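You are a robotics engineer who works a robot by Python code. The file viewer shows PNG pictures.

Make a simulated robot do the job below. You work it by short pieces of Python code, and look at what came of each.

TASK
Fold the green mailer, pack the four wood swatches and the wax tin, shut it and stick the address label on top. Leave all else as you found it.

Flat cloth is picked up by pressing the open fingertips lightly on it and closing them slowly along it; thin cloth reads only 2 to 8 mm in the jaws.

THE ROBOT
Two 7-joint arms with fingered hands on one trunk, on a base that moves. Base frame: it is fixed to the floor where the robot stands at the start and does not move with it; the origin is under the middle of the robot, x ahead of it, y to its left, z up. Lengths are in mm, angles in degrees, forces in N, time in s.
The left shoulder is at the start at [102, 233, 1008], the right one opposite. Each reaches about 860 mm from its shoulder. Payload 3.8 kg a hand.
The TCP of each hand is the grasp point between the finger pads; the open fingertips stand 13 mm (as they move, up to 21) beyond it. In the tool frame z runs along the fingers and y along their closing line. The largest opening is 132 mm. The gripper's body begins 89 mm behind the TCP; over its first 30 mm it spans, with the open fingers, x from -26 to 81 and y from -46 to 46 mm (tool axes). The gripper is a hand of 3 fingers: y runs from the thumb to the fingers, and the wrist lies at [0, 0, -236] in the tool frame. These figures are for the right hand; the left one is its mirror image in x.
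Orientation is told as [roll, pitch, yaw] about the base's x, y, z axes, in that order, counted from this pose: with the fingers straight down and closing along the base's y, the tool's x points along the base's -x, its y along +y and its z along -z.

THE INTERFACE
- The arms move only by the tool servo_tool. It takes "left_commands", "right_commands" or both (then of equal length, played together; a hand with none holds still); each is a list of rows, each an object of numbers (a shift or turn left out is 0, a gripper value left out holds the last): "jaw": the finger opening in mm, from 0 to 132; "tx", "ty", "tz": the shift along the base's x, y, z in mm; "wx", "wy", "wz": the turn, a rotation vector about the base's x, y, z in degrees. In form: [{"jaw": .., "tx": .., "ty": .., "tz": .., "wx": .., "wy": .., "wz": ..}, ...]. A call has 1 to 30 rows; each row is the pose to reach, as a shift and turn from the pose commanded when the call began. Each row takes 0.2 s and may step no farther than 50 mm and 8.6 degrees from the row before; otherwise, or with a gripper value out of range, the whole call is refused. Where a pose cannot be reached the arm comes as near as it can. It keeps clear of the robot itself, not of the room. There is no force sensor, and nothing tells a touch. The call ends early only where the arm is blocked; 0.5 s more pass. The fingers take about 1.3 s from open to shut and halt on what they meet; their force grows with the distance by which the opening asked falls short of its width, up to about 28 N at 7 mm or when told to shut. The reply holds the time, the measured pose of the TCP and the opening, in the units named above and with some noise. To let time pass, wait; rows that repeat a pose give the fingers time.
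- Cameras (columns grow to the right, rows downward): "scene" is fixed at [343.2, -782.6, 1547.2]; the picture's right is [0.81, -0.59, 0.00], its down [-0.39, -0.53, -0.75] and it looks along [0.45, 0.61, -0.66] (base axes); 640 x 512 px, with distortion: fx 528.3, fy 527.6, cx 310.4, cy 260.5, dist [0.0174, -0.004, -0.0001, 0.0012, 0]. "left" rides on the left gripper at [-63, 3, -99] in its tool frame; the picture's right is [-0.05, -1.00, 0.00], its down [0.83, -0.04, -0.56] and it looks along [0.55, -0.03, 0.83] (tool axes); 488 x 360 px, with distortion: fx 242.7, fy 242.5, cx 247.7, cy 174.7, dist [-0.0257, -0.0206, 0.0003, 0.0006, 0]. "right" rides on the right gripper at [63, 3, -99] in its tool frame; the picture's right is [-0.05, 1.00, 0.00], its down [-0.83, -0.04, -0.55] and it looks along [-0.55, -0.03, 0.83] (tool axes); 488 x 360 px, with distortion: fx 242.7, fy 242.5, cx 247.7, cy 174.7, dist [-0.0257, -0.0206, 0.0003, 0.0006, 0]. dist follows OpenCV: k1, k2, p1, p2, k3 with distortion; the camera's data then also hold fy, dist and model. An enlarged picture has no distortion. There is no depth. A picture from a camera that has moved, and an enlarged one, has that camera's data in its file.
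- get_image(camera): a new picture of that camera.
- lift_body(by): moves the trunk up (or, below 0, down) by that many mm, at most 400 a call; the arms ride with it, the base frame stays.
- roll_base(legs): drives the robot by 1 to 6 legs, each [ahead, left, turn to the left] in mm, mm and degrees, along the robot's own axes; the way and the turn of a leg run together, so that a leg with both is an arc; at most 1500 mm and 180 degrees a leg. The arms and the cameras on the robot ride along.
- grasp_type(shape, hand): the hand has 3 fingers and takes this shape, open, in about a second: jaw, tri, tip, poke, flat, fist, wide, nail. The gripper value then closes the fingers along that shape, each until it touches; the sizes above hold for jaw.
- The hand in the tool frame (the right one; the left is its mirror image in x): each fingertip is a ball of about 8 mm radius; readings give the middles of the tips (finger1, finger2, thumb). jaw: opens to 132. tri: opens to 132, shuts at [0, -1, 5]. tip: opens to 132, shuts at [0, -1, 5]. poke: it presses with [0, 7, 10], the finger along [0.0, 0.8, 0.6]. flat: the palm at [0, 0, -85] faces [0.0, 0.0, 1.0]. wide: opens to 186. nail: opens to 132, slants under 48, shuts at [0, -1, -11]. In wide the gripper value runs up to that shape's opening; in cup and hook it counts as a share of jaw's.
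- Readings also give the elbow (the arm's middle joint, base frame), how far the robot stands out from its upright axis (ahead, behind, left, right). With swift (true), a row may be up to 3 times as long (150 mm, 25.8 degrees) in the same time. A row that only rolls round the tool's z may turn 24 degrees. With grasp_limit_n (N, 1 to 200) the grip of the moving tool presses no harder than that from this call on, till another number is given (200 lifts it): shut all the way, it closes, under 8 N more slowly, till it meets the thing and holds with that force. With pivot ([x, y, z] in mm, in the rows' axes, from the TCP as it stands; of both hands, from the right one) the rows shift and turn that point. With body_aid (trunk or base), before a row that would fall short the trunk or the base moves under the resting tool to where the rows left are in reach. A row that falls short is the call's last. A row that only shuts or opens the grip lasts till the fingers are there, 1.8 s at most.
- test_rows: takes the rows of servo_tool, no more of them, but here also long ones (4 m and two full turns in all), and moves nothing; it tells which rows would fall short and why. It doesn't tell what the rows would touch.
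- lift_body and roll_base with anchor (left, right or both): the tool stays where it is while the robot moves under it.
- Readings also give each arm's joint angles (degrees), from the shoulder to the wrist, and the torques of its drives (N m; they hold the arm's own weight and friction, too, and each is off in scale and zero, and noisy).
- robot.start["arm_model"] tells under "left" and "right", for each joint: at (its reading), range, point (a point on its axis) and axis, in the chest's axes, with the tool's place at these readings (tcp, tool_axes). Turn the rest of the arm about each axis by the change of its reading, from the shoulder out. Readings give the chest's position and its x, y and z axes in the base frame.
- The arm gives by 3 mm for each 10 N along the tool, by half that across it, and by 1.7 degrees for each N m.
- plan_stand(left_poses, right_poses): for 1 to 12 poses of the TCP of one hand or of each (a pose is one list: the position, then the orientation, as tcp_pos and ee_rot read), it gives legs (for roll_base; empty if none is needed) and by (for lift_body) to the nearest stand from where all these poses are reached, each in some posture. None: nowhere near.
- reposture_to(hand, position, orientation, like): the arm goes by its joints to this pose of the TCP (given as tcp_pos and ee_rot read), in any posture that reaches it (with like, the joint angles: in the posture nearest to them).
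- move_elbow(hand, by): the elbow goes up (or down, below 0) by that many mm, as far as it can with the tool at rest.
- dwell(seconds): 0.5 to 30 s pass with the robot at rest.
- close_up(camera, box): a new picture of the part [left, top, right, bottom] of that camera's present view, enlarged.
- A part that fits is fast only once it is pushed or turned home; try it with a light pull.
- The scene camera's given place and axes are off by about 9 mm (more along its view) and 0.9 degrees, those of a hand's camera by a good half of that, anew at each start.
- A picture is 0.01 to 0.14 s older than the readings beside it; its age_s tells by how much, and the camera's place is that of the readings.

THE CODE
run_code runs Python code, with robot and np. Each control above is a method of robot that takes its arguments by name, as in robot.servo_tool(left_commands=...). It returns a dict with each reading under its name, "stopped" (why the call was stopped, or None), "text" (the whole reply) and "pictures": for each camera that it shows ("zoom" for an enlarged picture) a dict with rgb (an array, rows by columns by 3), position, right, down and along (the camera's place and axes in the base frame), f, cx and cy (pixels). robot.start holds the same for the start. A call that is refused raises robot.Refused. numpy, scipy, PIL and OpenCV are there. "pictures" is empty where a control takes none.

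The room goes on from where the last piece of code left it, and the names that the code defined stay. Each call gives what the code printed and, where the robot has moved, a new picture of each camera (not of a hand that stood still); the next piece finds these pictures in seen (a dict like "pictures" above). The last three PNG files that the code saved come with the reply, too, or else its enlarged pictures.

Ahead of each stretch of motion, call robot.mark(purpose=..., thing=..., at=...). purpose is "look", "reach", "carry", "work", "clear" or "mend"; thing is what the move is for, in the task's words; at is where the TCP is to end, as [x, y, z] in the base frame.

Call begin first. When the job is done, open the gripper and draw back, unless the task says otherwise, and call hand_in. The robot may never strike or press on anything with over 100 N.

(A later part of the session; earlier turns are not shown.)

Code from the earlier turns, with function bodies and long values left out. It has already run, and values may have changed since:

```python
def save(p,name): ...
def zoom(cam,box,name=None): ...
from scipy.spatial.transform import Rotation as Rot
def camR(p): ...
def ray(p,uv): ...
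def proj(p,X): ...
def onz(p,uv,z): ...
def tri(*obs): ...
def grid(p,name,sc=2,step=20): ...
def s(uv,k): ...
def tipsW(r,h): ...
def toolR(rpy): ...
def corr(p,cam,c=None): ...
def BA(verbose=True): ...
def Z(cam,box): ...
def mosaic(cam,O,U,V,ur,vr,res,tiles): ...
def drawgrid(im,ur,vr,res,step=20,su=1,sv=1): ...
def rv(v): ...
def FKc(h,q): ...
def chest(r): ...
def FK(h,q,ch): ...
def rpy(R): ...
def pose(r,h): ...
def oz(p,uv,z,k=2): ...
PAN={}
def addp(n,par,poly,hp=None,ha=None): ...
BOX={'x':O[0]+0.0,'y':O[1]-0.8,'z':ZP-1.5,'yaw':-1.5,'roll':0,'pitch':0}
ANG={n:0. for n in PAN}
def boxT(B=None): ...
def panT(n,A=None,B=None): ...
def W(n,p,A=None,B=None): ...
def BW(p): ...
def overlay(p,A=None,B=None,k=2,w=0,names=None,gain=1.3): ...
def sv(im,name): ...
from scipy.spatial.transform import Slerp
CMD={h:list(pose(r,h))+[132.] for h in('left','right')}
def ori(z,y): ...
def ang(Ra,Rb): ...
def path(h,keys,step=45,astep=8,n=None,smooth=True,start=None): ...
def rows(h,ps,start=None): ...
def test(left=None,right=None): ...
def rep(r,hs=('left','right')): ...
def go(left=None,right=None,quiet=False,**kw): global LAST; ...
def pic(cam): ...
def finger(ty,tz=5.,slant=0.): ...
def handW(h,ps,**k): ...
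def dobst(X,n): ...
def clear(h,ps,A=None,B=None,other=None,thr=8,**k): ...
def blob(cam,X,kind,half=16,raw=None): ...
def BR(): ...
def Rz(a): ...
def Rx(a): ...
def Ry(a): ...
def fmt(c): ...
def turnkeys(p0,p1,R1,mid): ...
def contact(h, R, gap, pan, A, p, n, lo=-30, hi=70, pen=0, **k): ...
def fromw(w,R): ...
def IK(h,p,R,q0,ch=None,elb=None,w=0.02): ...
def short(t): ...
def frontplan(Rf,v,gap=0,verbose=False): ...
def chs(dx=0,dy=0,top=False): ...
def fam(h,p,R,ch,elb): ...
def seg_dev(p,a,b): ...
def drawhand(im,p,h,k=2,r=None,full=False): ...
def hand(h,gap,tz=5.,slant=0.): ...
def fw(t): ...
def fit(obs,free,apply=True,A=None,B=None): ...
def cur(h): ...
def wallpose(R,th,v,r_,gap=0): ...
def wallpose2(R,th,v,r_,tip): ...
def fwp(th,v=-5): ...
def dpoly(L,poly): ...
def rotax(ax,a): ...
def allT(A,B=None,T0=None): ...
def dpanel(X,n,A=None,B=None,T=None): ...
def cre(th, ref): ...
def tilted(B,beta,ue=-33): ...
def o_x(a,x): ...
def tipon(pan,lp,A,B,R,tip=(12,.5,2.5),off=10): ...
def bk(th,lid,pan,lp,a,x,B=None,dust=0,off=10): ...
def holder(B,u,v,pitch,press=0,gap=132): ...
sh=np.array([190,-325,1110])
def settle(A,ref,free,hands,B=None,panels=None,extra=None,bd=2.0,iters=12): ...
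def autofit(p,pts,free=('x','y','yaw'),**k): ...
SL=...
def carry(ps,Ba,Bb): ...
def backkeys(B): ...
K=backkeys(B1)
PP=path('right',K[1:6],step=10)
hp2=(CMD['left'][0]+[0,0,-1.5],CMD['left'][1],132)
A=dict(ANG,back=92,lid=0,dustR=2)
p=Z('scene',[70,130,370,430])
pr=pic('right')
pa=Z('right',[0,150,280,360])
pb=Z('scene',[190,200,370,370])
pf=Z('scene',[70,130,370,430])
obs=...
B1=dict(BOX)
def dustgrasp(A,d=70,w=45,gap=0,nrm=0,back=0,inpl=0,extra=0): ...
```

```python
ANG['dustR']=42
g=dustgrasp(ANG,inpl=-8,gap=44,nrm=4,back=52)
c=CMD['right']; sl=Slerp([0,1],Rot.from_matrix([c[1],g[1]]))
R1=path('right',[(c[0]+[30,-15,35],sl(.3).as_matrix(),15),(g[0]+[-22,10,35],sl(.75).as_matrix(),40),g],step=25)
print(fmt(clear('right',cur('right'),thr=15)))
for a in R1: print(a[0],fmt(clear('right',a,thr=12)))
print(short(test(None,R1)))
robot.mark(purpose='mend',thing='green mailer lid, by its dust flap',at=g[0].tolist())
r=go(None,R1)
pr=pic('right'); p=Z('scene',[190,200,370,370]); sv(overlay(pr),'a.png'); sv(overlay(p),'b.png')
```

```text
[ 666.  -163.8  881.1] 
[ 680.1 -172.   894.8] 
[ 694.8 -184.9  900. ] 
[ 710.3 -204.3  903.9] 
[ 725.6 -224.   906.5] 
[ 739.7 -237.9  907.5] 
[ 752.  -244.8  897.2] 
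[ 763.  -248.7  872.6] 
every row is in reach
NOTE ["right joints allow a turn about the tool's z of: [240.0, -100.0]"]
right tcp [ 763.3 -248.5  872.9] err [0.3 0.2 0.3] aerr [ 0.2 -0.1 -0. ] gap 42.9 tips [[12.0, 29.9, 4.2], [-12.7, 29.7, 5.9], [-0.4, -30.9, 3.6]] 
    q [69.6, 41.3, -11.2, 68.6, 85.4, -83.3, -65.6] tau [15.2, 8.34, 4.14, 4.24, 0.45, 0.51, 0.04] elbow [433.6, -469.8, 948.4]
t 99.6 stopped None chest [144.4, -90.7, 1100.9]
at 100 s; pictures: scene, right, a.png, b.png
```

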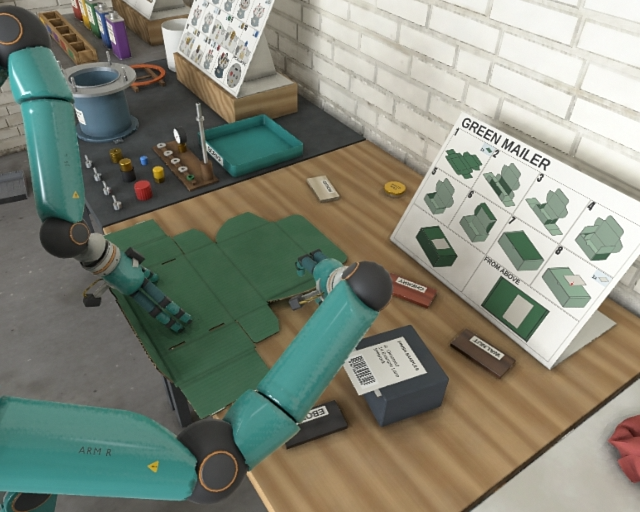

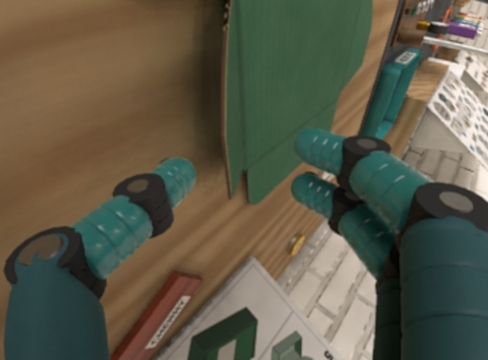

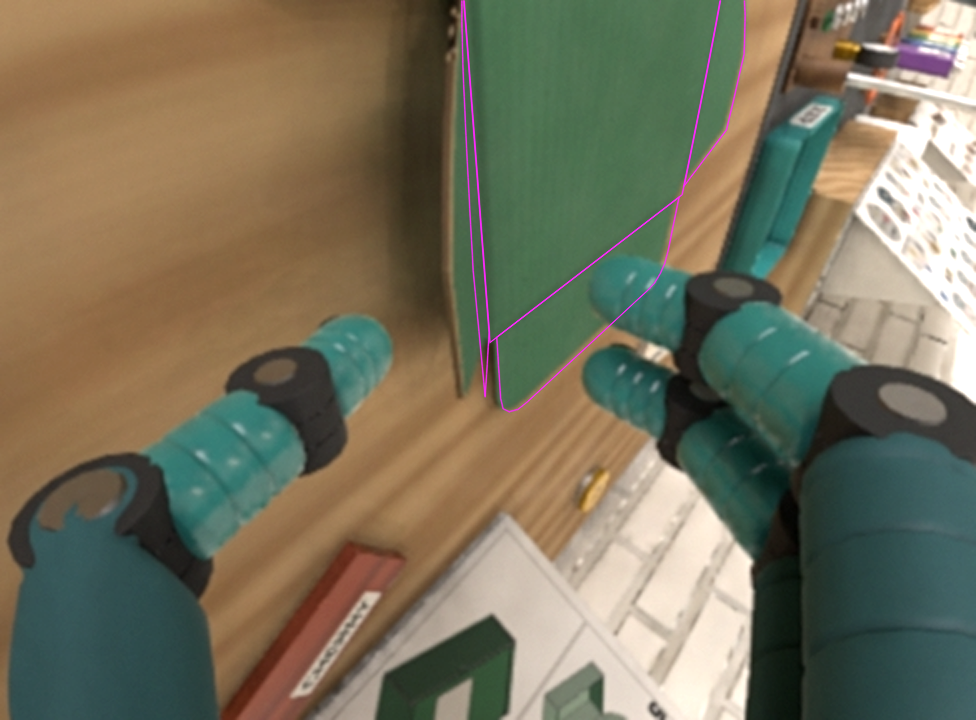

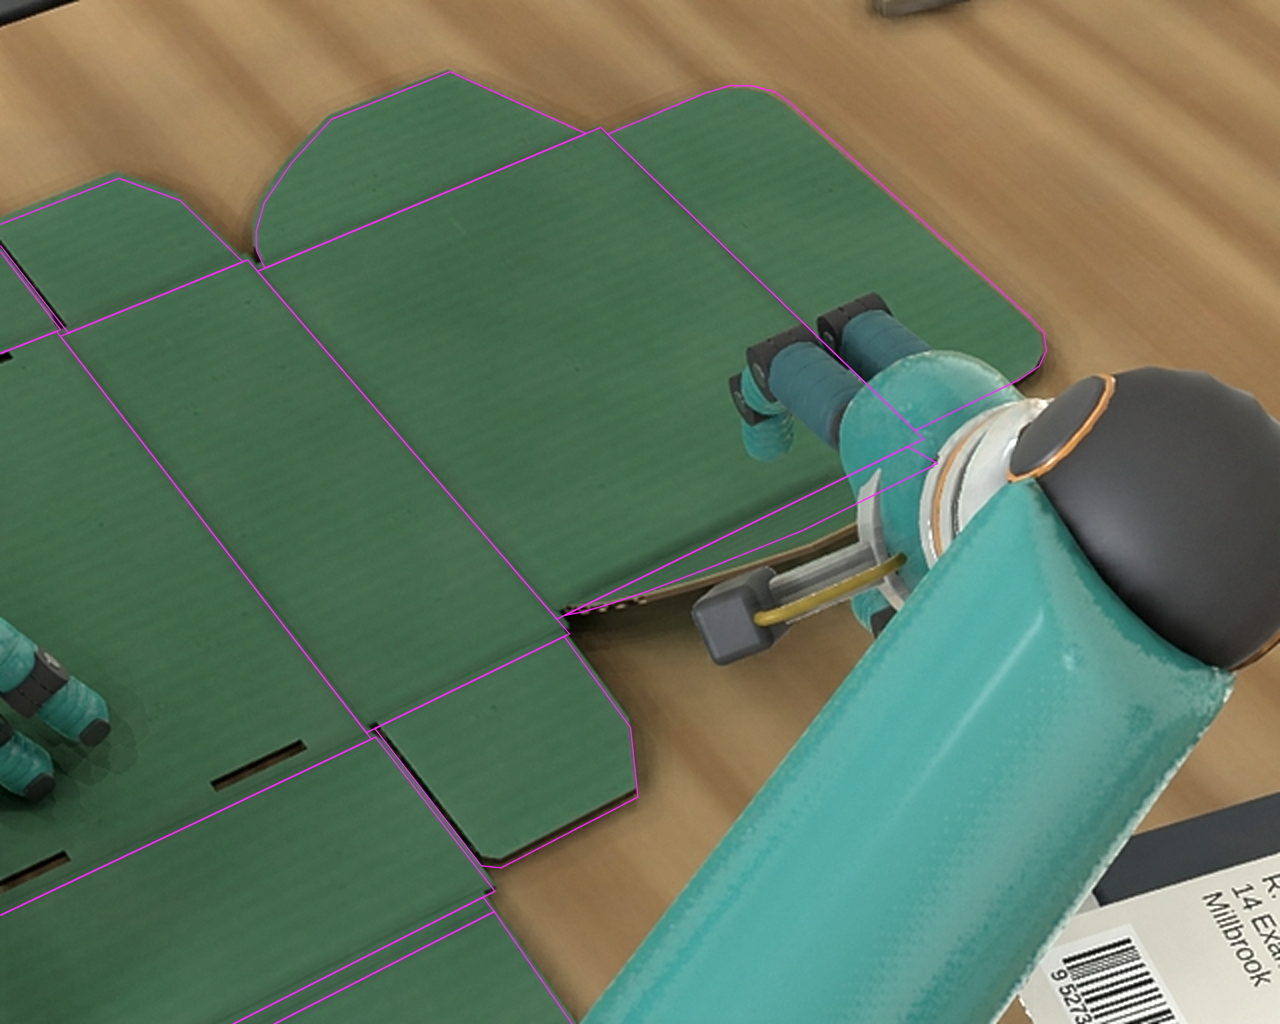

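```python
fit([('dustR',(264,-168,0),pr,s((463,393),2)),('dustR',[(212,-168,0),(264,-168,0)],pr,s((449,270),2)),('dustR',[(187,-153,0),(212,-168,0)],p,s((760,563),2))],['dustR'])
dl=ANG['dustR']
G=[dustgrasp(ANG,inpl=-8,gap=34,nrm=6,back=22,w=42),dustgrasp(ANG,inpl=-8,gap=26,nrm=4,w=42),dustgrasp(ANG,inpl=-8,gap=0,nrm=0,w=42)]
for g in G: print(g[0],fmt(clear('right',g,thr=10)))
SW=[]
for th,l,df in ((8,4,dl),(18,8,dl-3),(30,12,dl-6),(45,14,dl-9),(60,16,dl-12),(75,17,dl-14),(90,17,dl-15),(102,16,dl-15)):
    A=dict(ANG,back=th,lid=l,dustR=df); g=dustgrasp(A,inpl=-8,w=42); SW.append(g); wr=g[0]-236*g[1][:,2]
    print(th,g[0],wr,round(np.linalg.norm(wr-sh)),fmt([c for c in clear('right',g,A,other=cur('left'),thr=10) if c[0]!='dustR']),'|',fmt([c for c in clear('left',cur('left'),A,thr=10) if c[0] not in('base','table')]))
PP=path('right',SW,start=G[-1],step=16,astep=6); print(len(PP),short(test(None,G+PP)))
sv(np.zeros((8,8,3),np.uint8),'a.png')
```

```text
{'dustR': 35.9} res mm [1.5 0.1 1.1]
[ 768.7 -228.2  847.2] dustR/th.1:9
[ 772.8 -211.9  832.9] dustR/th.2:6 table/thtip:5
[ 772.8 -214.2  829.7] dustR/f1.1:-10
8 [ 765.9 -213.9  850.9] [ 697.6 -400.6  978.1] 530  | front/cam:8
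18 [ 752.3 -214.7  875.6] [ 659.2 -407.2  975.4] 495  | front/cam:8
30 [ 731.  -215.   900.6] [ 620.4 -413.2  965.2] 463  | front/cam:8
45 [ 701.  -214.9  922.9] [ 585.  -418.7  949.2] 437  | front/cam:8
60 [ 666.5 -214.4  936.5] [ 558.  -423.8  927.6] 422  | front/cam:8
75 [ 630.4 -213.5  941. ] [ 535.6 -426.7  905.1] 414  | front/cam:8
90 [ 594.8 -212.4  936.5] [ 515.8 -427.6  880.7] 411  | front/cam:8
102 [ 568.4 -211.3  927. ] [ 501.2 -427.   858.8] 413  | front/cam:8
20 right hand would fall short: row 22, 23 (row 22: joint 7 at its end (1 is at the shoulder); short by 8.0 mm and 3.0 degrees; another posture of the arm reaches the last pose; with body_aid the robot looks for a place from which the rows are in reach)
at 100 s; pictures: scene, a.png
```

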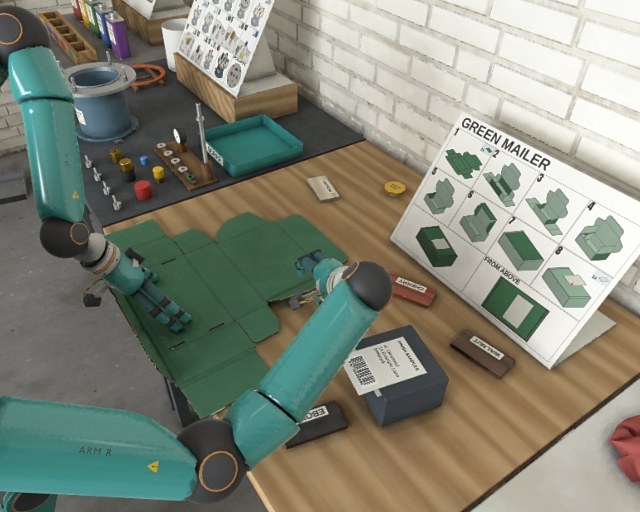

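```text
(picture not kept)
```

```python
def swing(inpl,dend,fin):
    G=[dustgrasp(ANG,inpl=inpl*.5,gap=34,nrm=6,back=22,w=42),dustgrasp(ANG,inpl=inpl,gap=26,nrm=4,w=42),dustgrasp(ANG,inpl=inpl,gap=0,nrm=0,w=42)]
    SW=[dustgrasp(dict(ANG,back=th,lid=l,dustR=dl+(dend-dl)*min(th/80,1)),inpl=inpl,w=42) for th,l in ((8,4),(18,8),(30,12),(45,14),(60,15),(75,15),(90,14),fin)]
    return G,path('right',SW,start=G[-1],step=16,astep=6)
for inpl,dend,fin in ((8,20,(102,12)),(8,10,(102,12)),(0,10,(102,12)),(14,20,(102,12))):
    G,PP=swing(inpl,dend,fin); print(inpl,dend,round(np.linalg.norm(G[-1][0]-236*G[-1][1][:,2]-sh)),fmt(clear('right',G[1],thr=10)),short(test(None,G+PP)))
sv(np.zeros((8,8,3),np.uint8),'a.png')
```

```text
8 20 626 dustR/th.3:6 table/thtip:5 every row is in reach
8 10 626 dustR/th.3:6 table/thtip:5 every row is in reach
0 10 594 dustR/th.3:6 table/thtip:5 every row is in reach
14 20 650 dustR/th.1:6 table/thtip:5 right hand would fall short: row 2, 3, 4 (row 2: the arm is stretched; short by 21.0 mm and 7.0 degrees; another posture of the arm reaches the last pose; with body_aid the robot looks for a place from which the rows are in reach)
at 100 s; pictures: scene, a.png
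```

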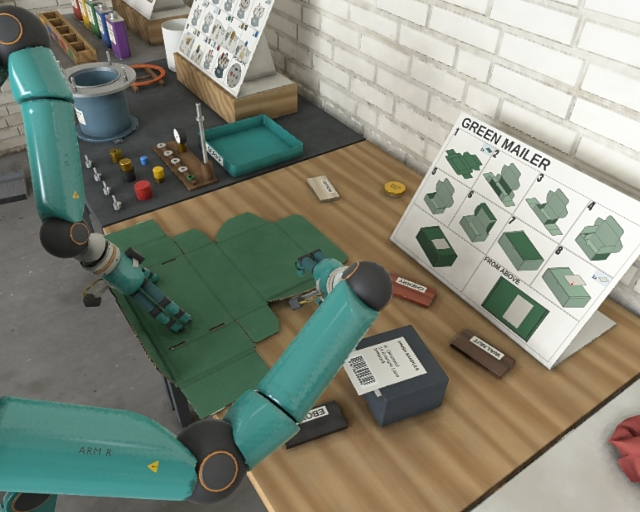

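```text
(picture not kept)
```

```python
G,PP=swing(2,14,(102,12))
for a in PP[::2]: print(a[0],fmt([c for c in clear('right',a,dict(ANG,back=-90),thr=12) if c[0] not in PAN]))
robot.mark(purpose='mend',thing='green mailer lid, by its dust flap',at=G[-1][0].tolist())
r=go(None,[G[0],G[1],(G[2][0],G[2][1],16),G[2]])
pr=pic('right'); sv(overlay(pr),'a.png')
```

```text
[ 769.9 -214.6  840.5] 
[ 761.  -215.2  861.3] 
[ 748.9 -215.6  880.8] 
[ 733.7 -215.9  898.3] 
[ 715.5 -216.   913.9] 
[ 694.8 -216.   926.5] 
[ 671.8 -215.9  935.8] 
[ 647.6 -215.6  941.2] 
[ 620.6 -215.   941.4] 
[ 591.6 -213.8  937.5] 
Traceback (most recent call last):
  File "code76", line 5, in <module>
    r=go(None,[G[0],G[1],(G[2][0],G[2][1],16),G[2]])
  File "code18", line 52, in go
    r=robot.servo_tool(**a,**kw); LAST=r
Refused: row 1 steps farther than a row can; nothing moved
at 100 s; pictures: scene
```

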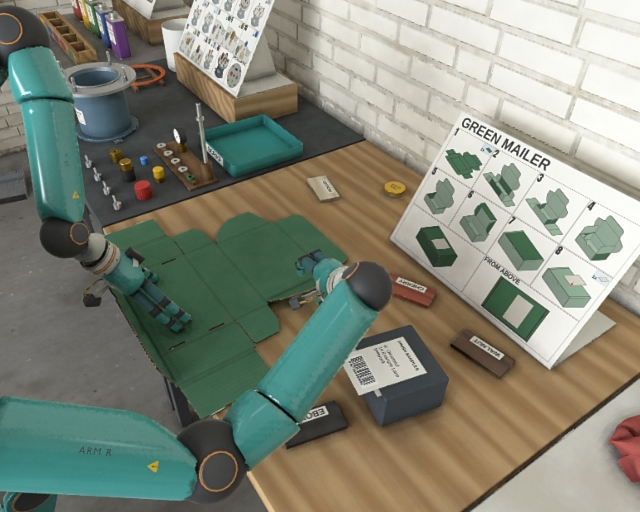

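```python
r=go(None,path('right',[G[0]],step=18,astep=6)+[G[1],(G[2][0],G[2][1],16),G[2]])
pr=pic('right'); sv(overlay(pr),'a.png')
```

```text
NOTE ["right joints allow a turn about the tool's z of: [250.0, -80.0]"]
right tcp [ 772.7 -214.3  830.9] err [-0.5 -0.1  1.2] aerr [ 0.  -0.1  0.1] gap 0.1 tips [[13.3, 6.8, 4.9], [-12.2, 5.5, 4.2], [-0.1, -8.3, 2.6]] 
    q [79.3, 32.9, -13.3, 40.5, 89.4, -88.1, -83.4] tau [18.06, 8.39, 3.33, 4.26, 0.38, 0.53, 0.01] elbow [472.8, -415.4, 968.5]
t 102.6 stopped None chest [144.2, -90.6, 1100.9]
at 103 s; pictures: scene, right, a.png
```

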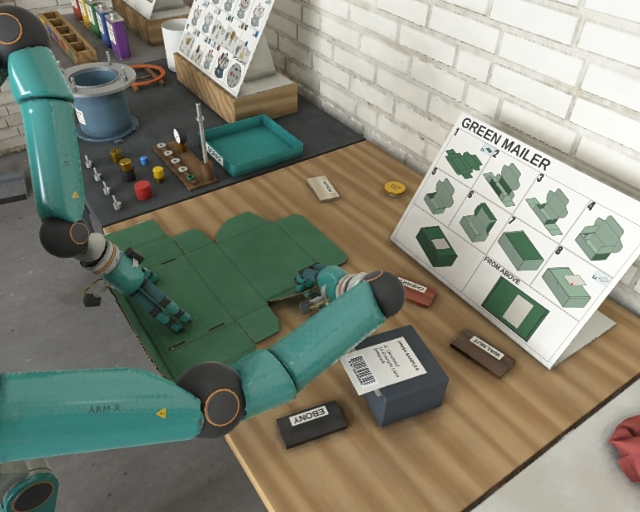

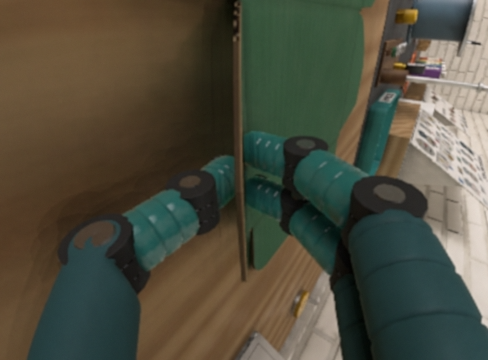

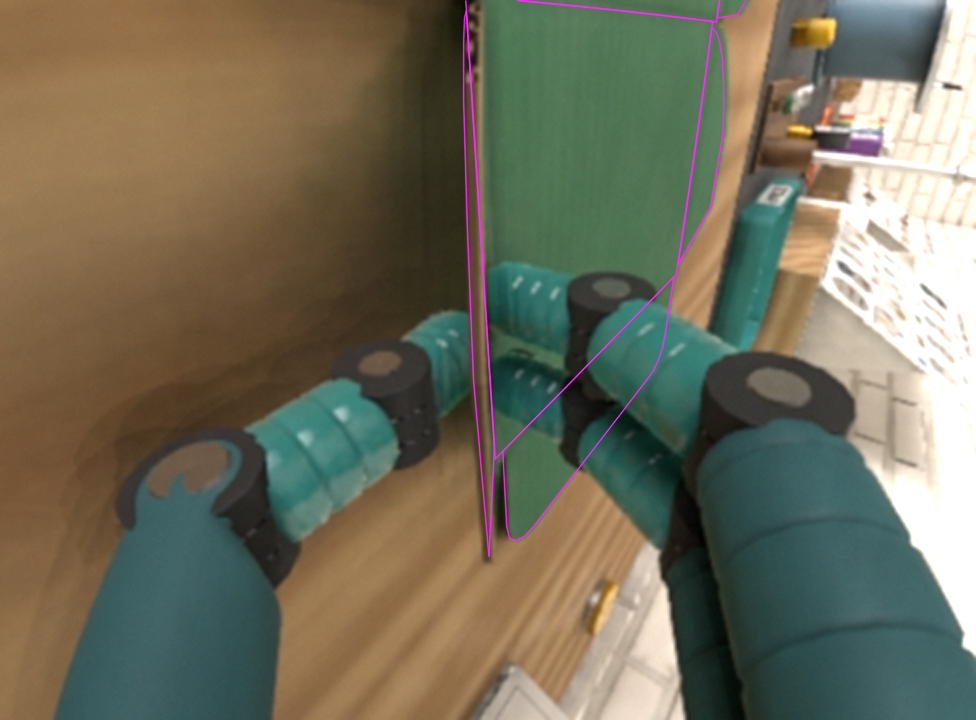

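```python
robot.mark(purpose='work',thing='green mailer back wall',at=PP[-1][0].tolist())
r=go(None,PP[:13]); rep(r,['left'])
A=dict(ANG,back=62,lid=15,dustR=19)
p=Z('scene',[70,130,370,430]); pr=pic('right'); sv(overlay(p,A),'a.png'); sv(overlay(pr,A),'b.png')
```

```text
NOTE ["right joints allow a turn about the tool's z of: [340.0, -40.0]"]
right tcp [ 672.  -215.5  936.7] err [0.2 0.4 0.9] aerr [-0.1 -0.2 -0.2] gap 0.8 tips [[11.7, 6.9, 4.1], [-12.2, 5.5, 4.2], [-0.1, -8.3, 2.6]] 
    q [42.6, 32.6, 6.4, 100.5, 98.1, -65.5, -128.5] tau [9.78, 7.34, 4.54, 4.32, 0.66, 0.41, -0.14] elbow [321.5, -476.1, 839.4]
t 105.7 stopped None chest [144.2, -90.6, 1101.5]
left tcp [548.7 -67.8 817.8] err [-0.3 -0.9  7.8] aerr [ 0.4 -0.8 -0.6] gap 131.8 tips [[-11.9, 74.6, 5.0], [11.8, 74.1, 5.3], [0.2, -75.3, 3.7]] 
    q [140.8, 31.4, -125.4, 128.6, 50.5, -55.2, 48.8] tau [6.21, 0.16, 0.45, 0.42, 1.08, 1.46, 0.51] elbow [484.9, 123.9, 1251.6]
t 105.7 stopped None chest [144.2, -90.6, 1101.5]
at 106 s; pictures: scene, right, a.png, b.png
```

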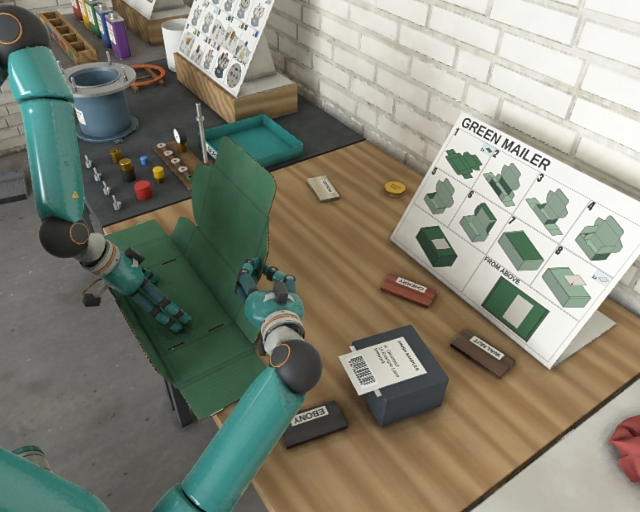

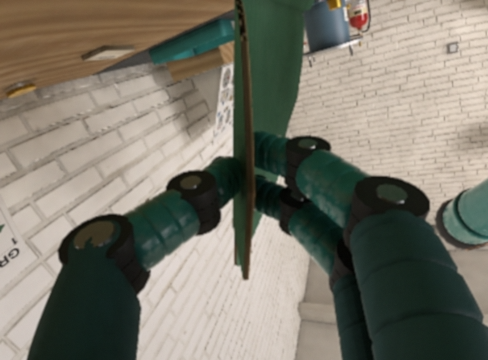

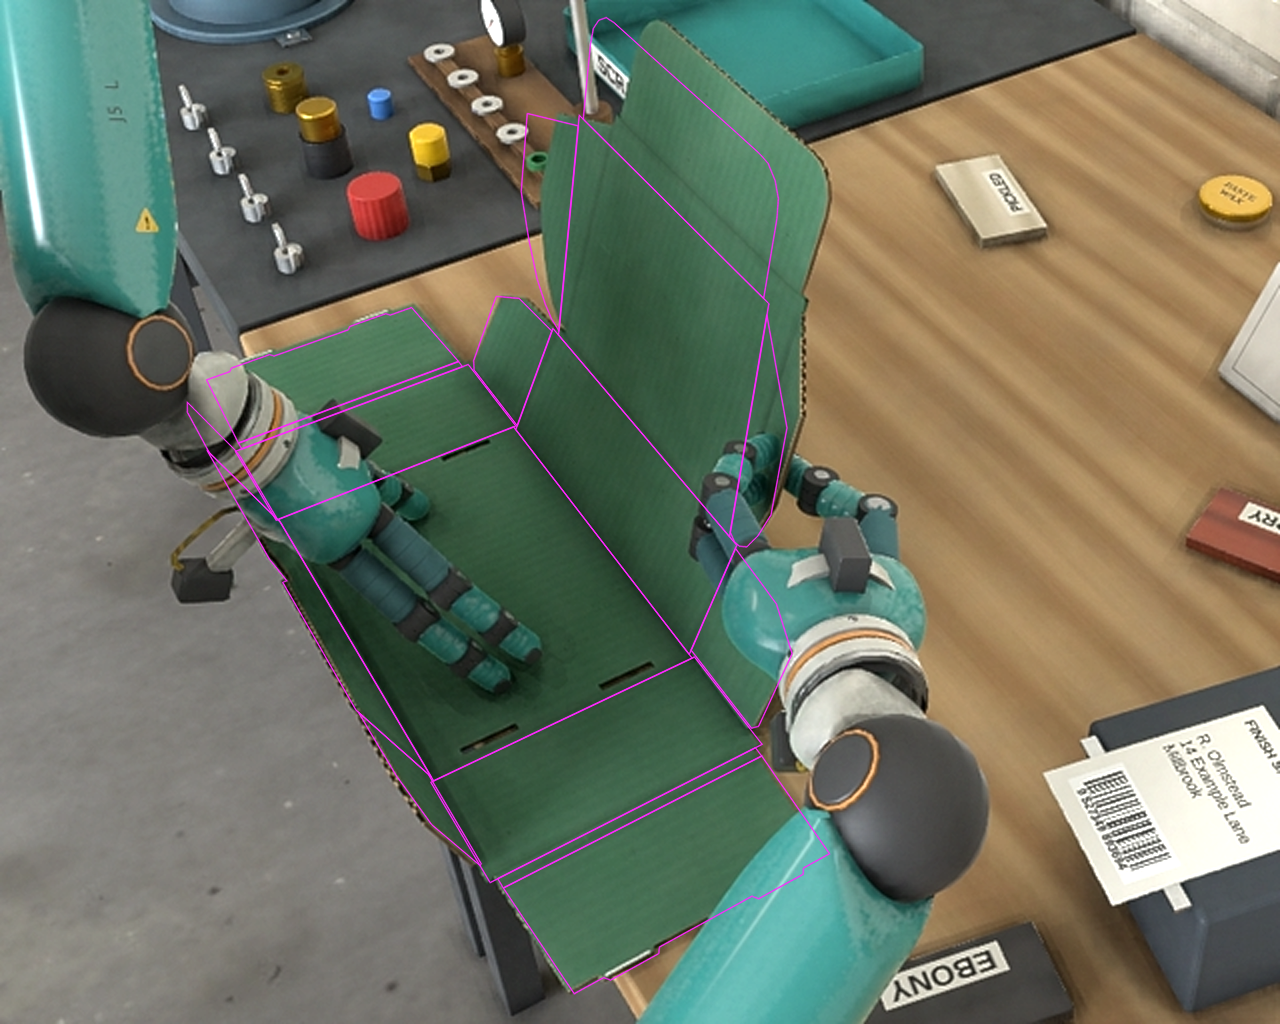

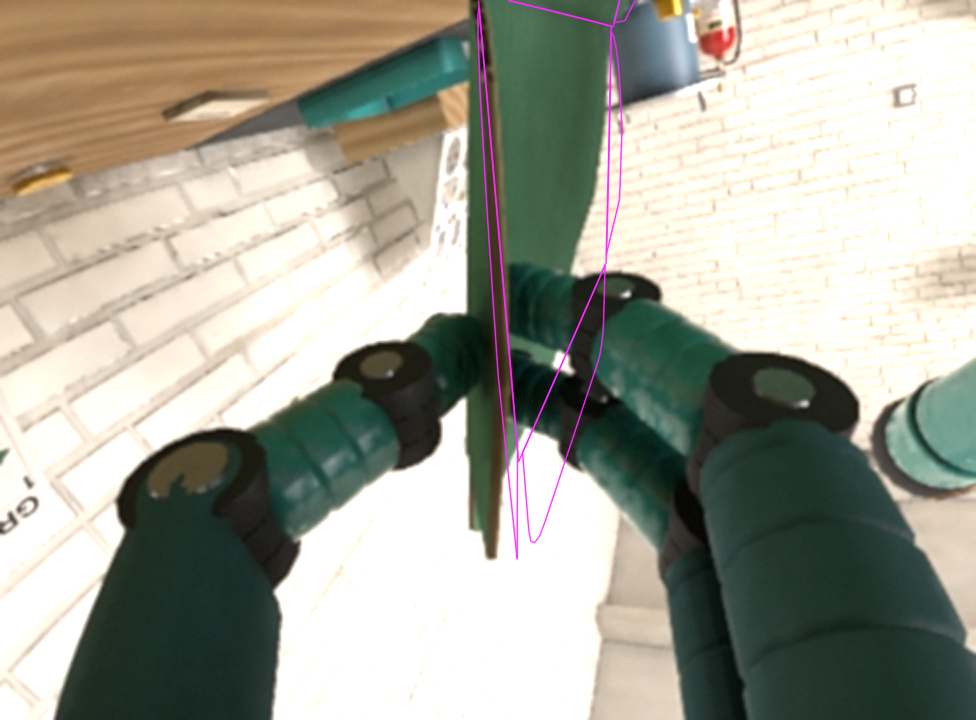

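```python
ANG.update(back=62,lid=9,dustR=22)
obs=[(n,lp,p,s(uv,2)) for n,lp,uv in [(*SL['Rn'],(489,739)),(*SL['Rf'],(626,675)),(*SL['Lf'],(466,450)),(*SL['bRn'],(627,966)),(*SL['bLf'],(371,317)),
   ('dustL',(264,168,0),(563,113)),('lid',(293.5,-104.5,0),(808,300)),('lid',(293.5,104.5,0),(617,115)),('earBL',(130,182,0),(500,296)),('front',[(-148,100,0),(-148,-100,0)],(330,678))]]
obs+=[('dustR',(264,-168,0),pr,s((491,557),2))]
fit(obs,['x','y','yaw','back','lid','dustR','front'])
g=dustgrasp(ANG,inpl=2,w=42); print(g[0]-cur('right')[0],np.degrees(Rot.from_matrix(g[1]@cur('right')[1].T).as_rotvec()))
SW=[]
for th,l,df in ((75,12,19),(90,11,19),(102,8,20),(112,4,22),(122,-2,24),(132,-11,26),(141,-19,27)):
    A=dict(ANG,back=th,lid=l,dustR=df); g=dustgrasp(A,inpl=2,w=42); SW.append(g); wr=g[0]-236*g[1][:,2]
    print(th,g[0],wr,round(np.linalg.norm(wr-sh)),fmt([c for c in clear('right',g,A,other=cur('left'),thr=10) if c[0]!='dustR']),'|',fmt([c for c in clear('left',cur('left'),A,thr=10) if c[0] not in('base','table')]))
PP=path('right',SW,step=13,astep=6); print(len(PP),short(test(None,PP)))
sv(np.zeros((8,8,3),np.uint8),'a.png')
```

```text
{'x': 561.8, 'y': -65.1, 'yaw': -3.0, 'back': 61.7, 'lid': 6.3, 'dustR': 28.2, 'front': 68.3} res mm [0.5 0.8 0.6 1.1 0.6 2.2 1.  1.1 0.3 0.  2.3]
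[-1.4  1.3  1.7] [-2.3  6.8 -8.6]
75 [ 637.1 -215.3  942.6] [ 549.4 -434.1  954.9] 406  | front/cam:7
90 [ 601.3 -213.5  940.4] [ 513.  -432.2  933.9] 383  | front/cam:7
102 [ 575.4 -211.9  933.5] [ 485.5 -429.2  913.6] 370  | front/cam:7
112 [ 555.8 -210.3  924.8] [ 461.6 -424.4  893.5] 361  | front/cam:7
122 [ 539.4 -208.9  915. ] [ 441.2 -419.6  874.1] 357  | front/cam:7
132 [ 527.1 -207.6  905.6] [ 423.5 -414.5  859.5] 354 innerR/cam:5 table/cam:8 | front/cam:7 lid/backbox:10
141 [ 517.8 -206.8  896. ] [ 411.9 -411.7  846.2] 355 earFR/f1.10:5 innerR/cam:-6 table/cam:-1 | front/cam:7 lid/backbox:-3 tuck/wrist:-3
13 right hand would fall short: row 10, 11, 12, 13 (row 10: joint 7 at its end (1 is at the shoulder); short by 13.0 mm and 4.0 degrees; another posture of the arm reaches the last pose; with body_aid the robot looks for a place from which the rows are in reach)
at 106 s; pictures: scene, a.png
```

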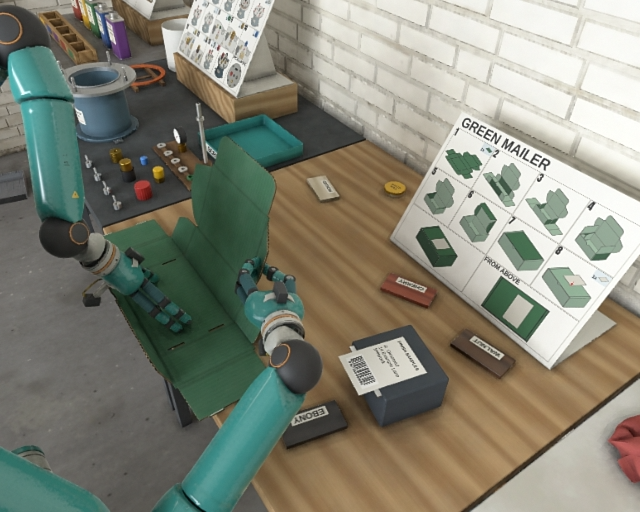

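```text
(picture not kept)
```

```python
SW=[]
for th,l,df,lag,ip in ((75,9,24,-3,2),(90,8,22,-2,2),(102,6,22,0,3),(112,2,22,3,5),(122,-4,23,6,7),(132,-12,24,9,9),(141,-19,25,11,10)):
    A=dict(ANG,back=th,lid=l,dustR=df); pp=dustgrasp(A,inpl=2,w=42)[0]; R=dustgrasp(dict(A,lid=l-lag,dustR=df-5),inpl=ip,w=42)[1]; g=(pp+[1,-1,-1],R,0); SW.append(g); wr=g[0]-236*g[1][:,2]
    print(th,g[0],wr,round(np.linalg.norm(wr-sh)),fmt([c for c in clear('right',g,A,other=cur('left'),thr=10) if c[0]!='dustR']))
PP=path('right',SW,step=12,astep=6); print(len(PP),short(test(None,PP)))
sv(np.zeros((8,8,3),np.uint8),'a.png')
```

```text
75 [ 638.3 -214.9  942.5] [ 550.7 -433.7  954.7] 407 
90 [ 603.7 -213.7  940.5] [ 522.8 -435.4  936.6] 391 
102 [ 577.2 -212.4  933.3] [ 496.3 -433.9  923.8] 375 
112 [ 558.8 -211.4  925.4] [ 475.7 -432.3  919.9] 360 
122 [ 542.9 -210.3  916. ] [ 453.6 -428.8  915.6] 344 
132 [ 530.2 -209.3  906.3] [ 434.9 -425.1  913.5] 330 
141 [ 519.9 -208.5  895.7] [ 419.9 -422.   905.5] 323 
14 every row is in reach
at 106 s; pictures: scene, a.png
```

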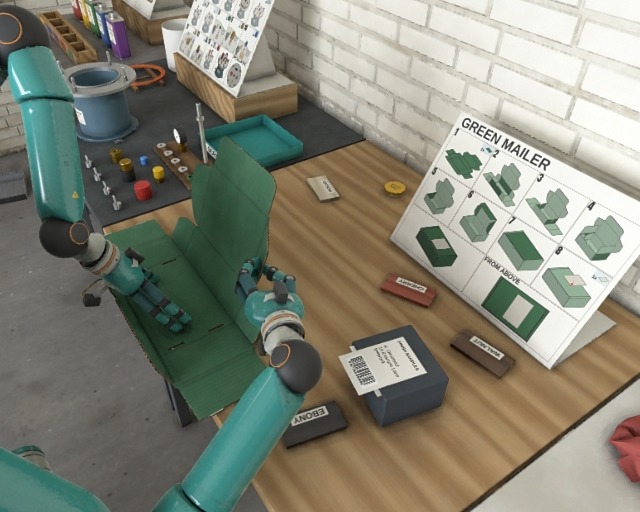

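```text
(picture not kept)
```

```python
robot.mark(purpose='work',thing='green mailer back wall',at=PP[-1][0].tolist())
r=go(None,PP[:11]); rep(r,['left'])
A=dict(ANG,back=121,lid=-4,dustR=25)
p=Z('scene',[40,130,340,430]); pr=pic('right'); sv(overlay(p,A),'a.png'); sv(overlay(pr,A),'b.png')
```

```text
NOTE ["right joints allow a turn about the tool's z of: [360.0, 0.0]"]
right tcp [ 547.1 -208.7  922.1] err [0.3 1.9 3.5] aerr [ 0.2 -0.9  0.4] gap 0.0 tips [[11.6, 4.5, 5.2], [-12.1, 6.8, 5.4], [-0.1, -8.3, 2.6]] 
    q [20.6, 22.4, 12.4, 122.0, 100.2, -64.8, -168.2] tau [2.92, 5.78, 4.03, 2.49, -0.22, 0.26, 0.07] elbow [192.6, -452.1, 791.8]
t 108.4 stopped None chest [143.4, -89.3, 1101.2]
left tcp [548.7 -67.9 817.8] err [-0.3 -1.   7.8] aerr [ 0.4 -0.9 -0.6] gap 131.8 tips [[-11.9, 74.6, 5.0], [11.8, 74.1, 5.3], [0.2, -75.3, 3.7]] 
    q [140.8, 31.3, -125.3, 128.6, 50.6, -55.3, 48.8] tau [6.07, 1.26, 0.17, 1.58, 0.89, 1.52, 0.52] elbow [484.9, 123.9, 1251.6]
t 108.4 stopped None chest [143.4, -89.3, 1101.2]
at 108 s; pictures: scene, right, a.png, b.png
```

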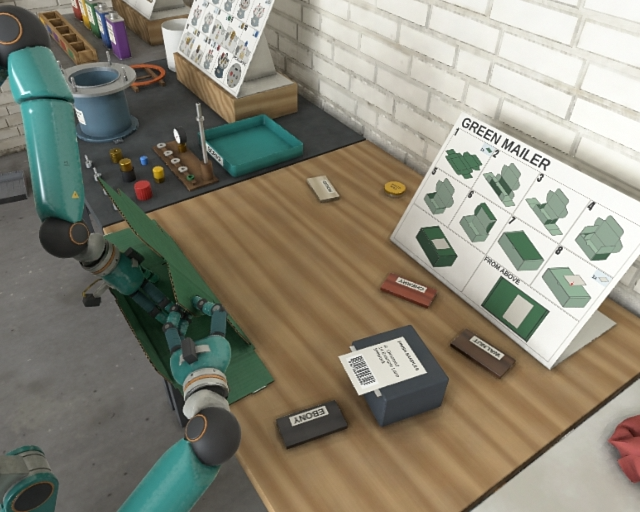

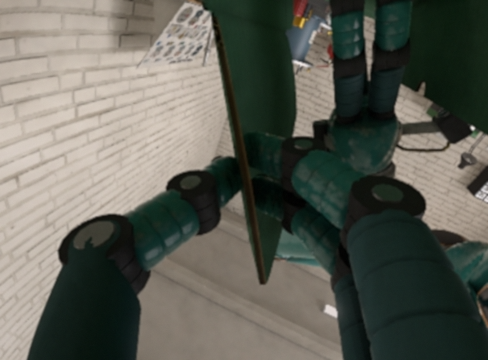

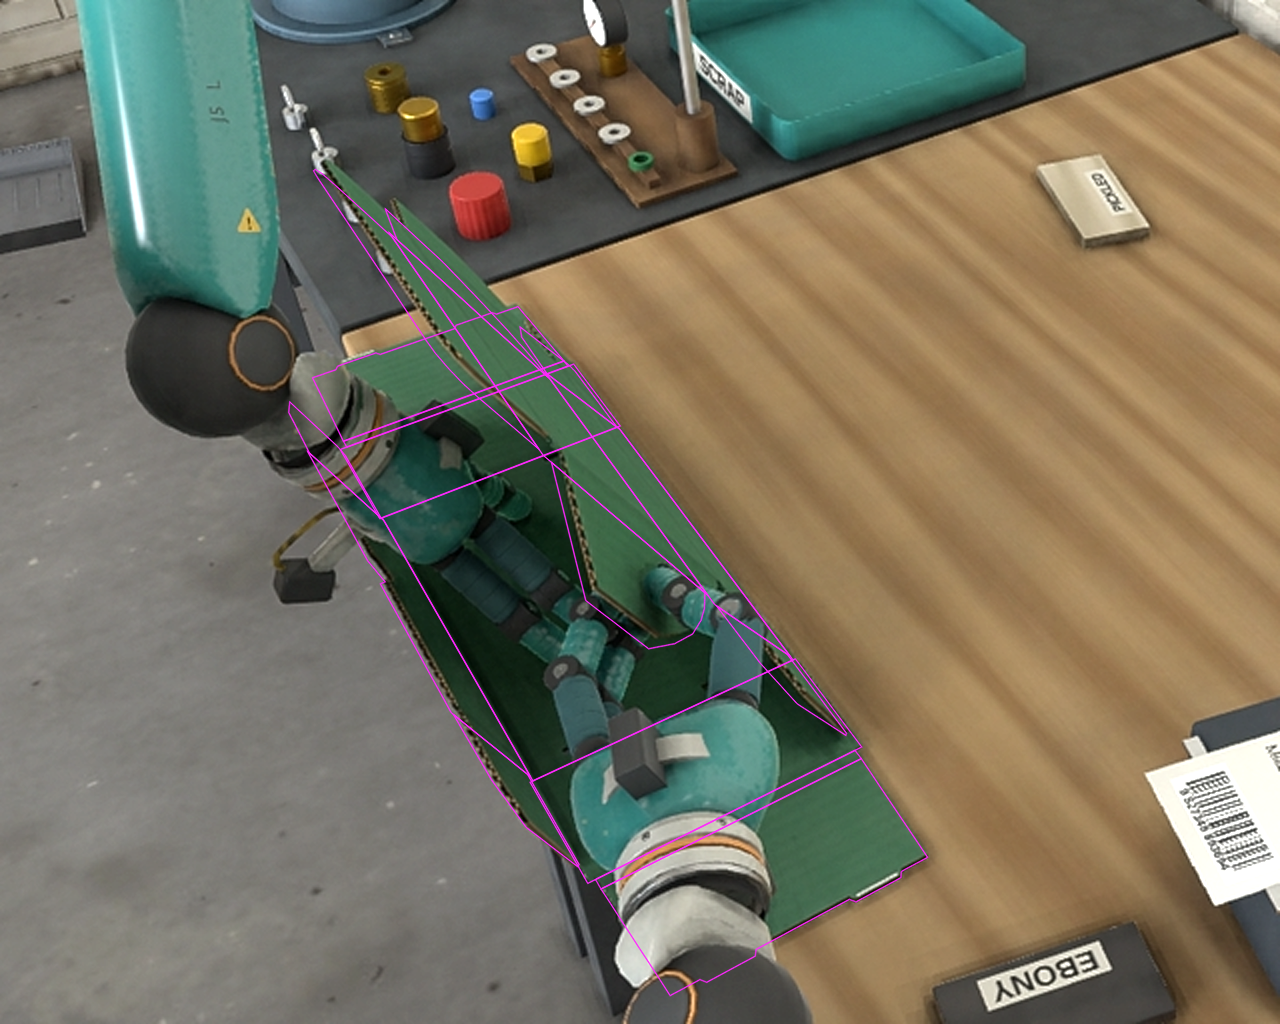

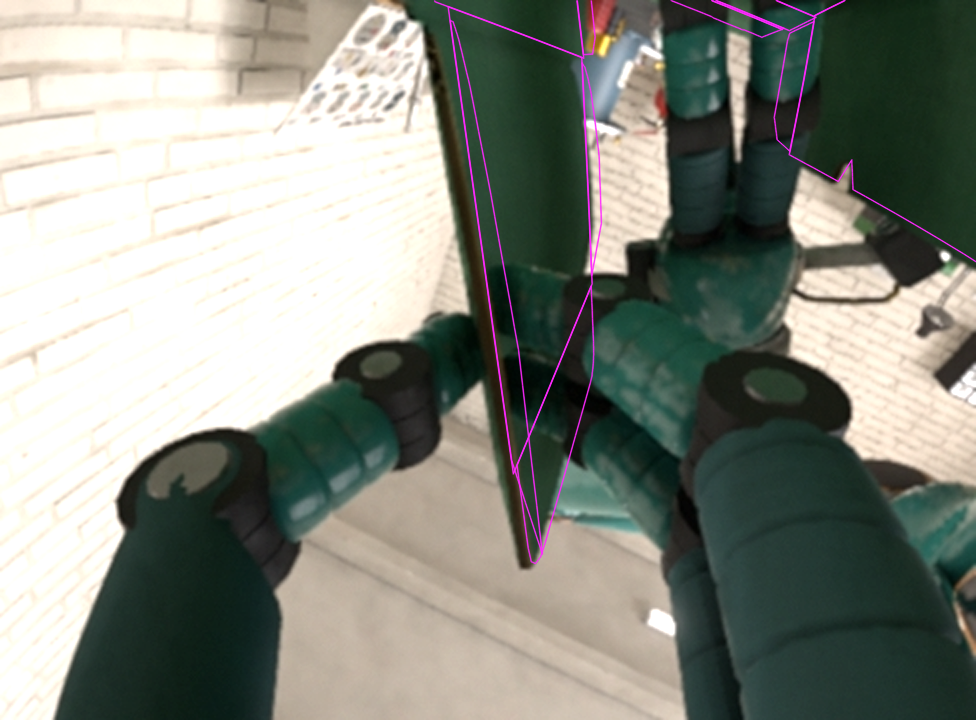

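```python
print(short(test(None,PP[11:])))
r=go(None,PP[11:]); rep(r,['left'])
A=dict(ANG,back=138,lid=-17,dustR=27)
p=Z('scene',[40,130,340,430]); pr=pic('right'); sv(overlay(p,A),'a.png'); sv(overlay(pr,A),'b.png')
```

```text
every row is in reach
NOTE ["right joints allow a turn about the tool's z of: [360.0, 0.0]"]
right tcp [ 519.9 -206.4  900.8] err [-0.   2.1  5.1] aerr [ 0.5 -1.3  0.2] gap 0.0 tips [[12.6, 4.2, 4.0], [-12.8, 8.1, 5.4], [-0.1, -8.3, 2.6]] 
    q [13.4, 20.5, 11.2, 127.8, 95.6, -62.2, -167.6] tau [-0.45, 5.3, 2.89, 1.64, -1.11, -0.02, 0.22] elbow [149.1, -443.2, 789.1]
t 109.5 stopped None chest [143.0, -89.4, 1101.3]
left tcp [548.7 -67.9 817.9] err [-0.3 -1.   7.9] aerr [ 0.4 -0.9 -0.6] gap 131.8 tips [[-11.9, 74.6, 5.0], [11.8, 74.1, 5.3], [0.2, -75.3, 3.7]] 
    q [140.7, 31.3, -125.3, 128.6, 50.5, -55.3, 48.9] tau [6.25, 1.56, 0.49, 0.88, 1.08, 1.62, 0.45] elbow [484.9, 123.9, 1251.6]
t 109.5 stopped None chest [143.0, -89.4, 1101.3]
at 109 s; pictures: scene, right, a.png, b.png
```

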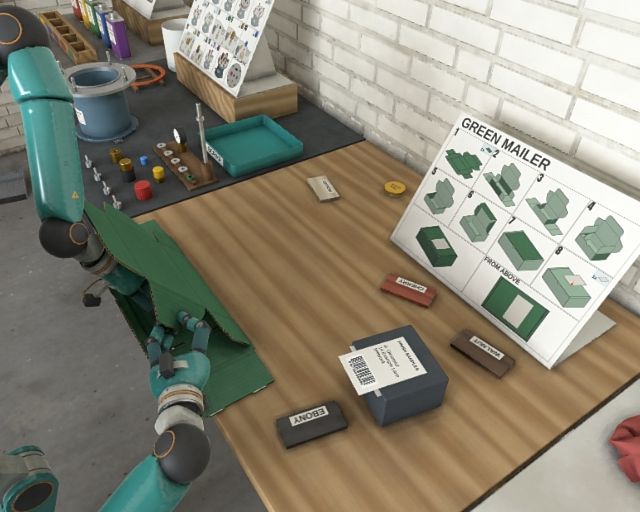

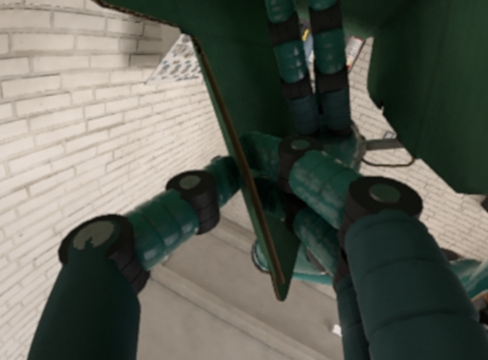

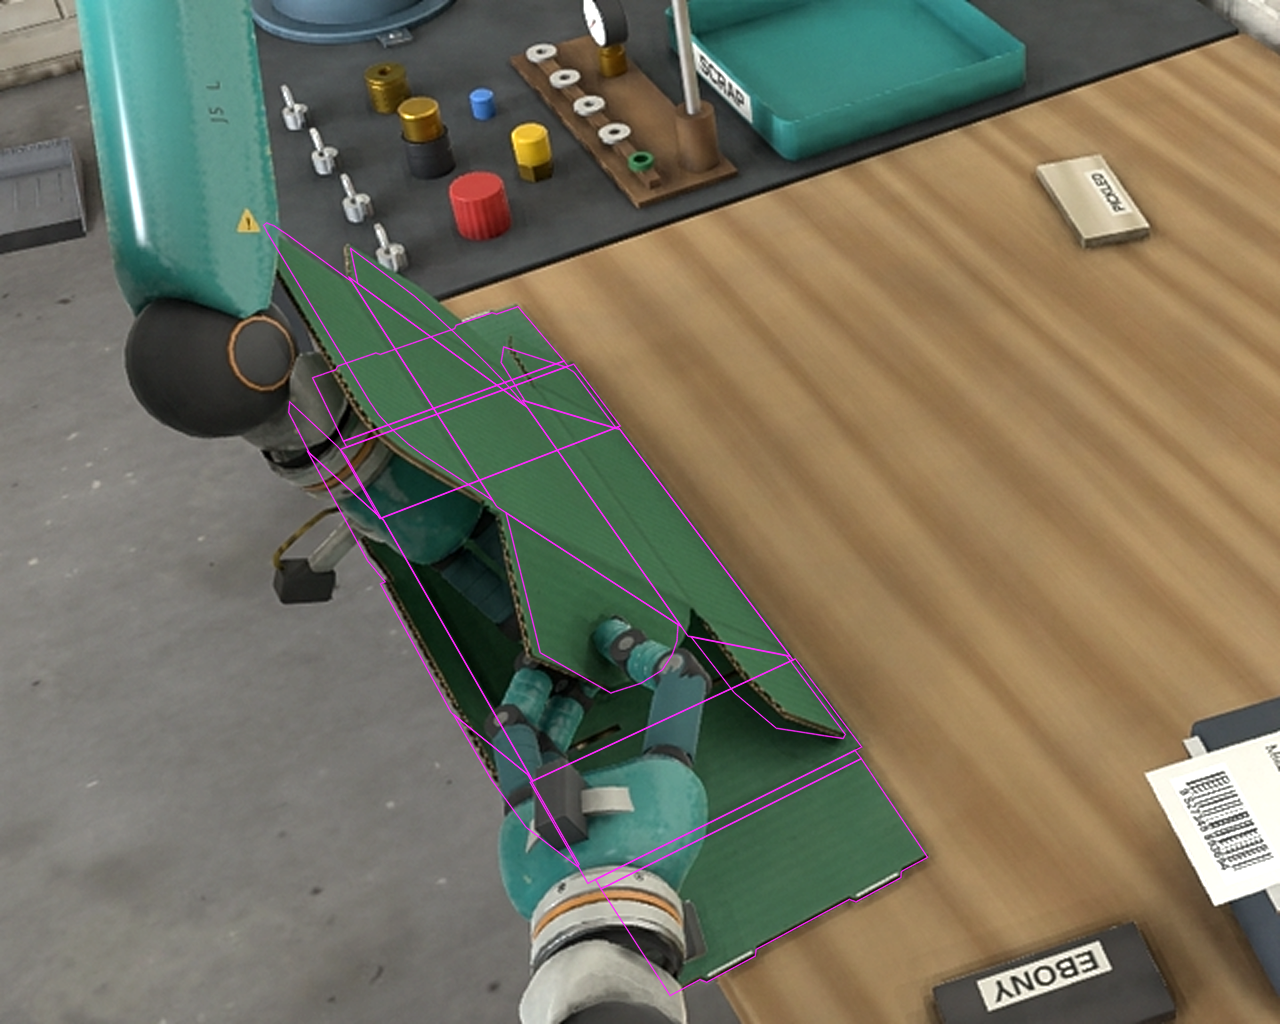

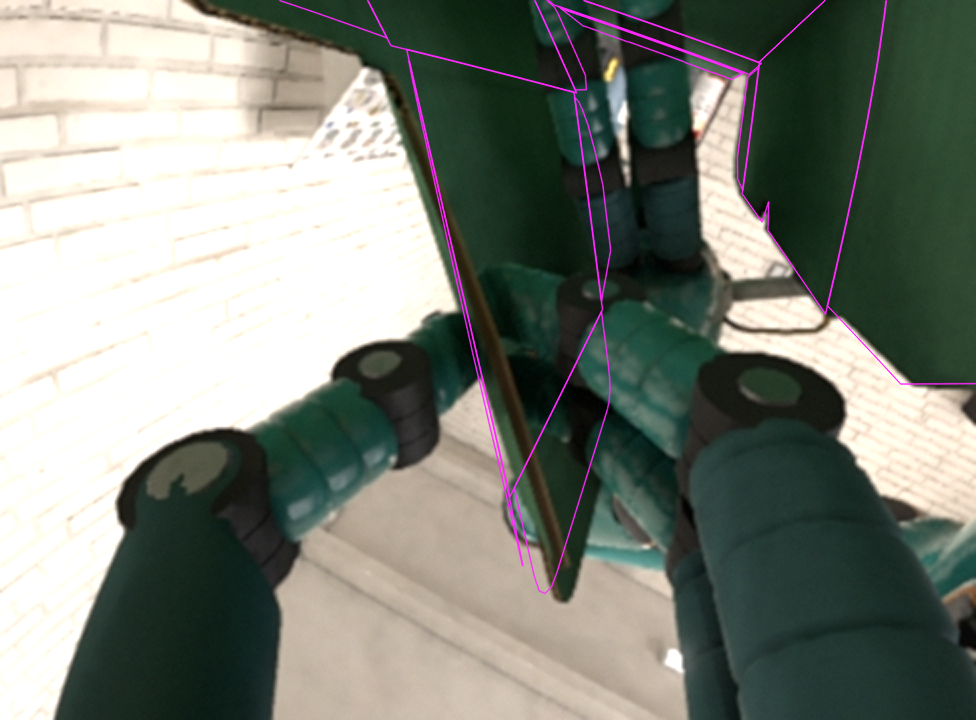

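```python
ANG.update(back=130,lid=-5,dustR=33)
obs=[(n,lp,p,s(uv,2)) for n,lp,uv in [(*SL['bRf'],(877,885)),(*SL['bRn'],(729,965)),(*SL['bLf'],(476,317)),
   ('dustL',(264,168,0),(348,246)),('dustR',(264,-168,0),(531,657)),('lid',(293.5,-104.5,0),(494,506)),('back',(148,-112.3,0),(694,612)),('earBR',(130,-182,0),(781,716)),('earBL',(130,182,0),(511,339))]]
obs+=[('dustR',(264,-168,0),pr,s((560,598),2)),('back',(148,-112.3,0),pr,s((362,52),2))]
fit(obs,['x','y','yaw','back','lid','dustR'])
ga=dustgrasp(ANG,inpl=2,w=42)[0]; gb=dustgrasp(dict(ANG,back=141,lid=ANG['back']+ANG['lid']-141+1),inpl=2,w=42)[0]; dv=gb-ga; print(dv, ga-cur('right')[0])
c=CMD['right']; E=[(c[0]+dv*f,c[1],0) for f in (.6,1.2)]
print(fmt(clear('right',E[-1],dict(ANG,back=141,lid=-16),other=cur('left'),thr=10)),short(test(None,E)))
```

```text
{'x': 562.3, 'y': -65.4, 'yaw': -3.1, 'back': 131.5, 'lid': -6.7, 'dustR': 33.3} res mm [0.1 0.3 0.4 1.  0.8 1.2 6.1 1.9 0.7 9.9 2.7]
[-9.1  0.5 -9.8] [ 0.8  1.7 -1.2]
earFR/f1.8:4 innerR/cam:4 dustR/f2.1:-10 every row is in reach
at 109 s; pictures: scene
```

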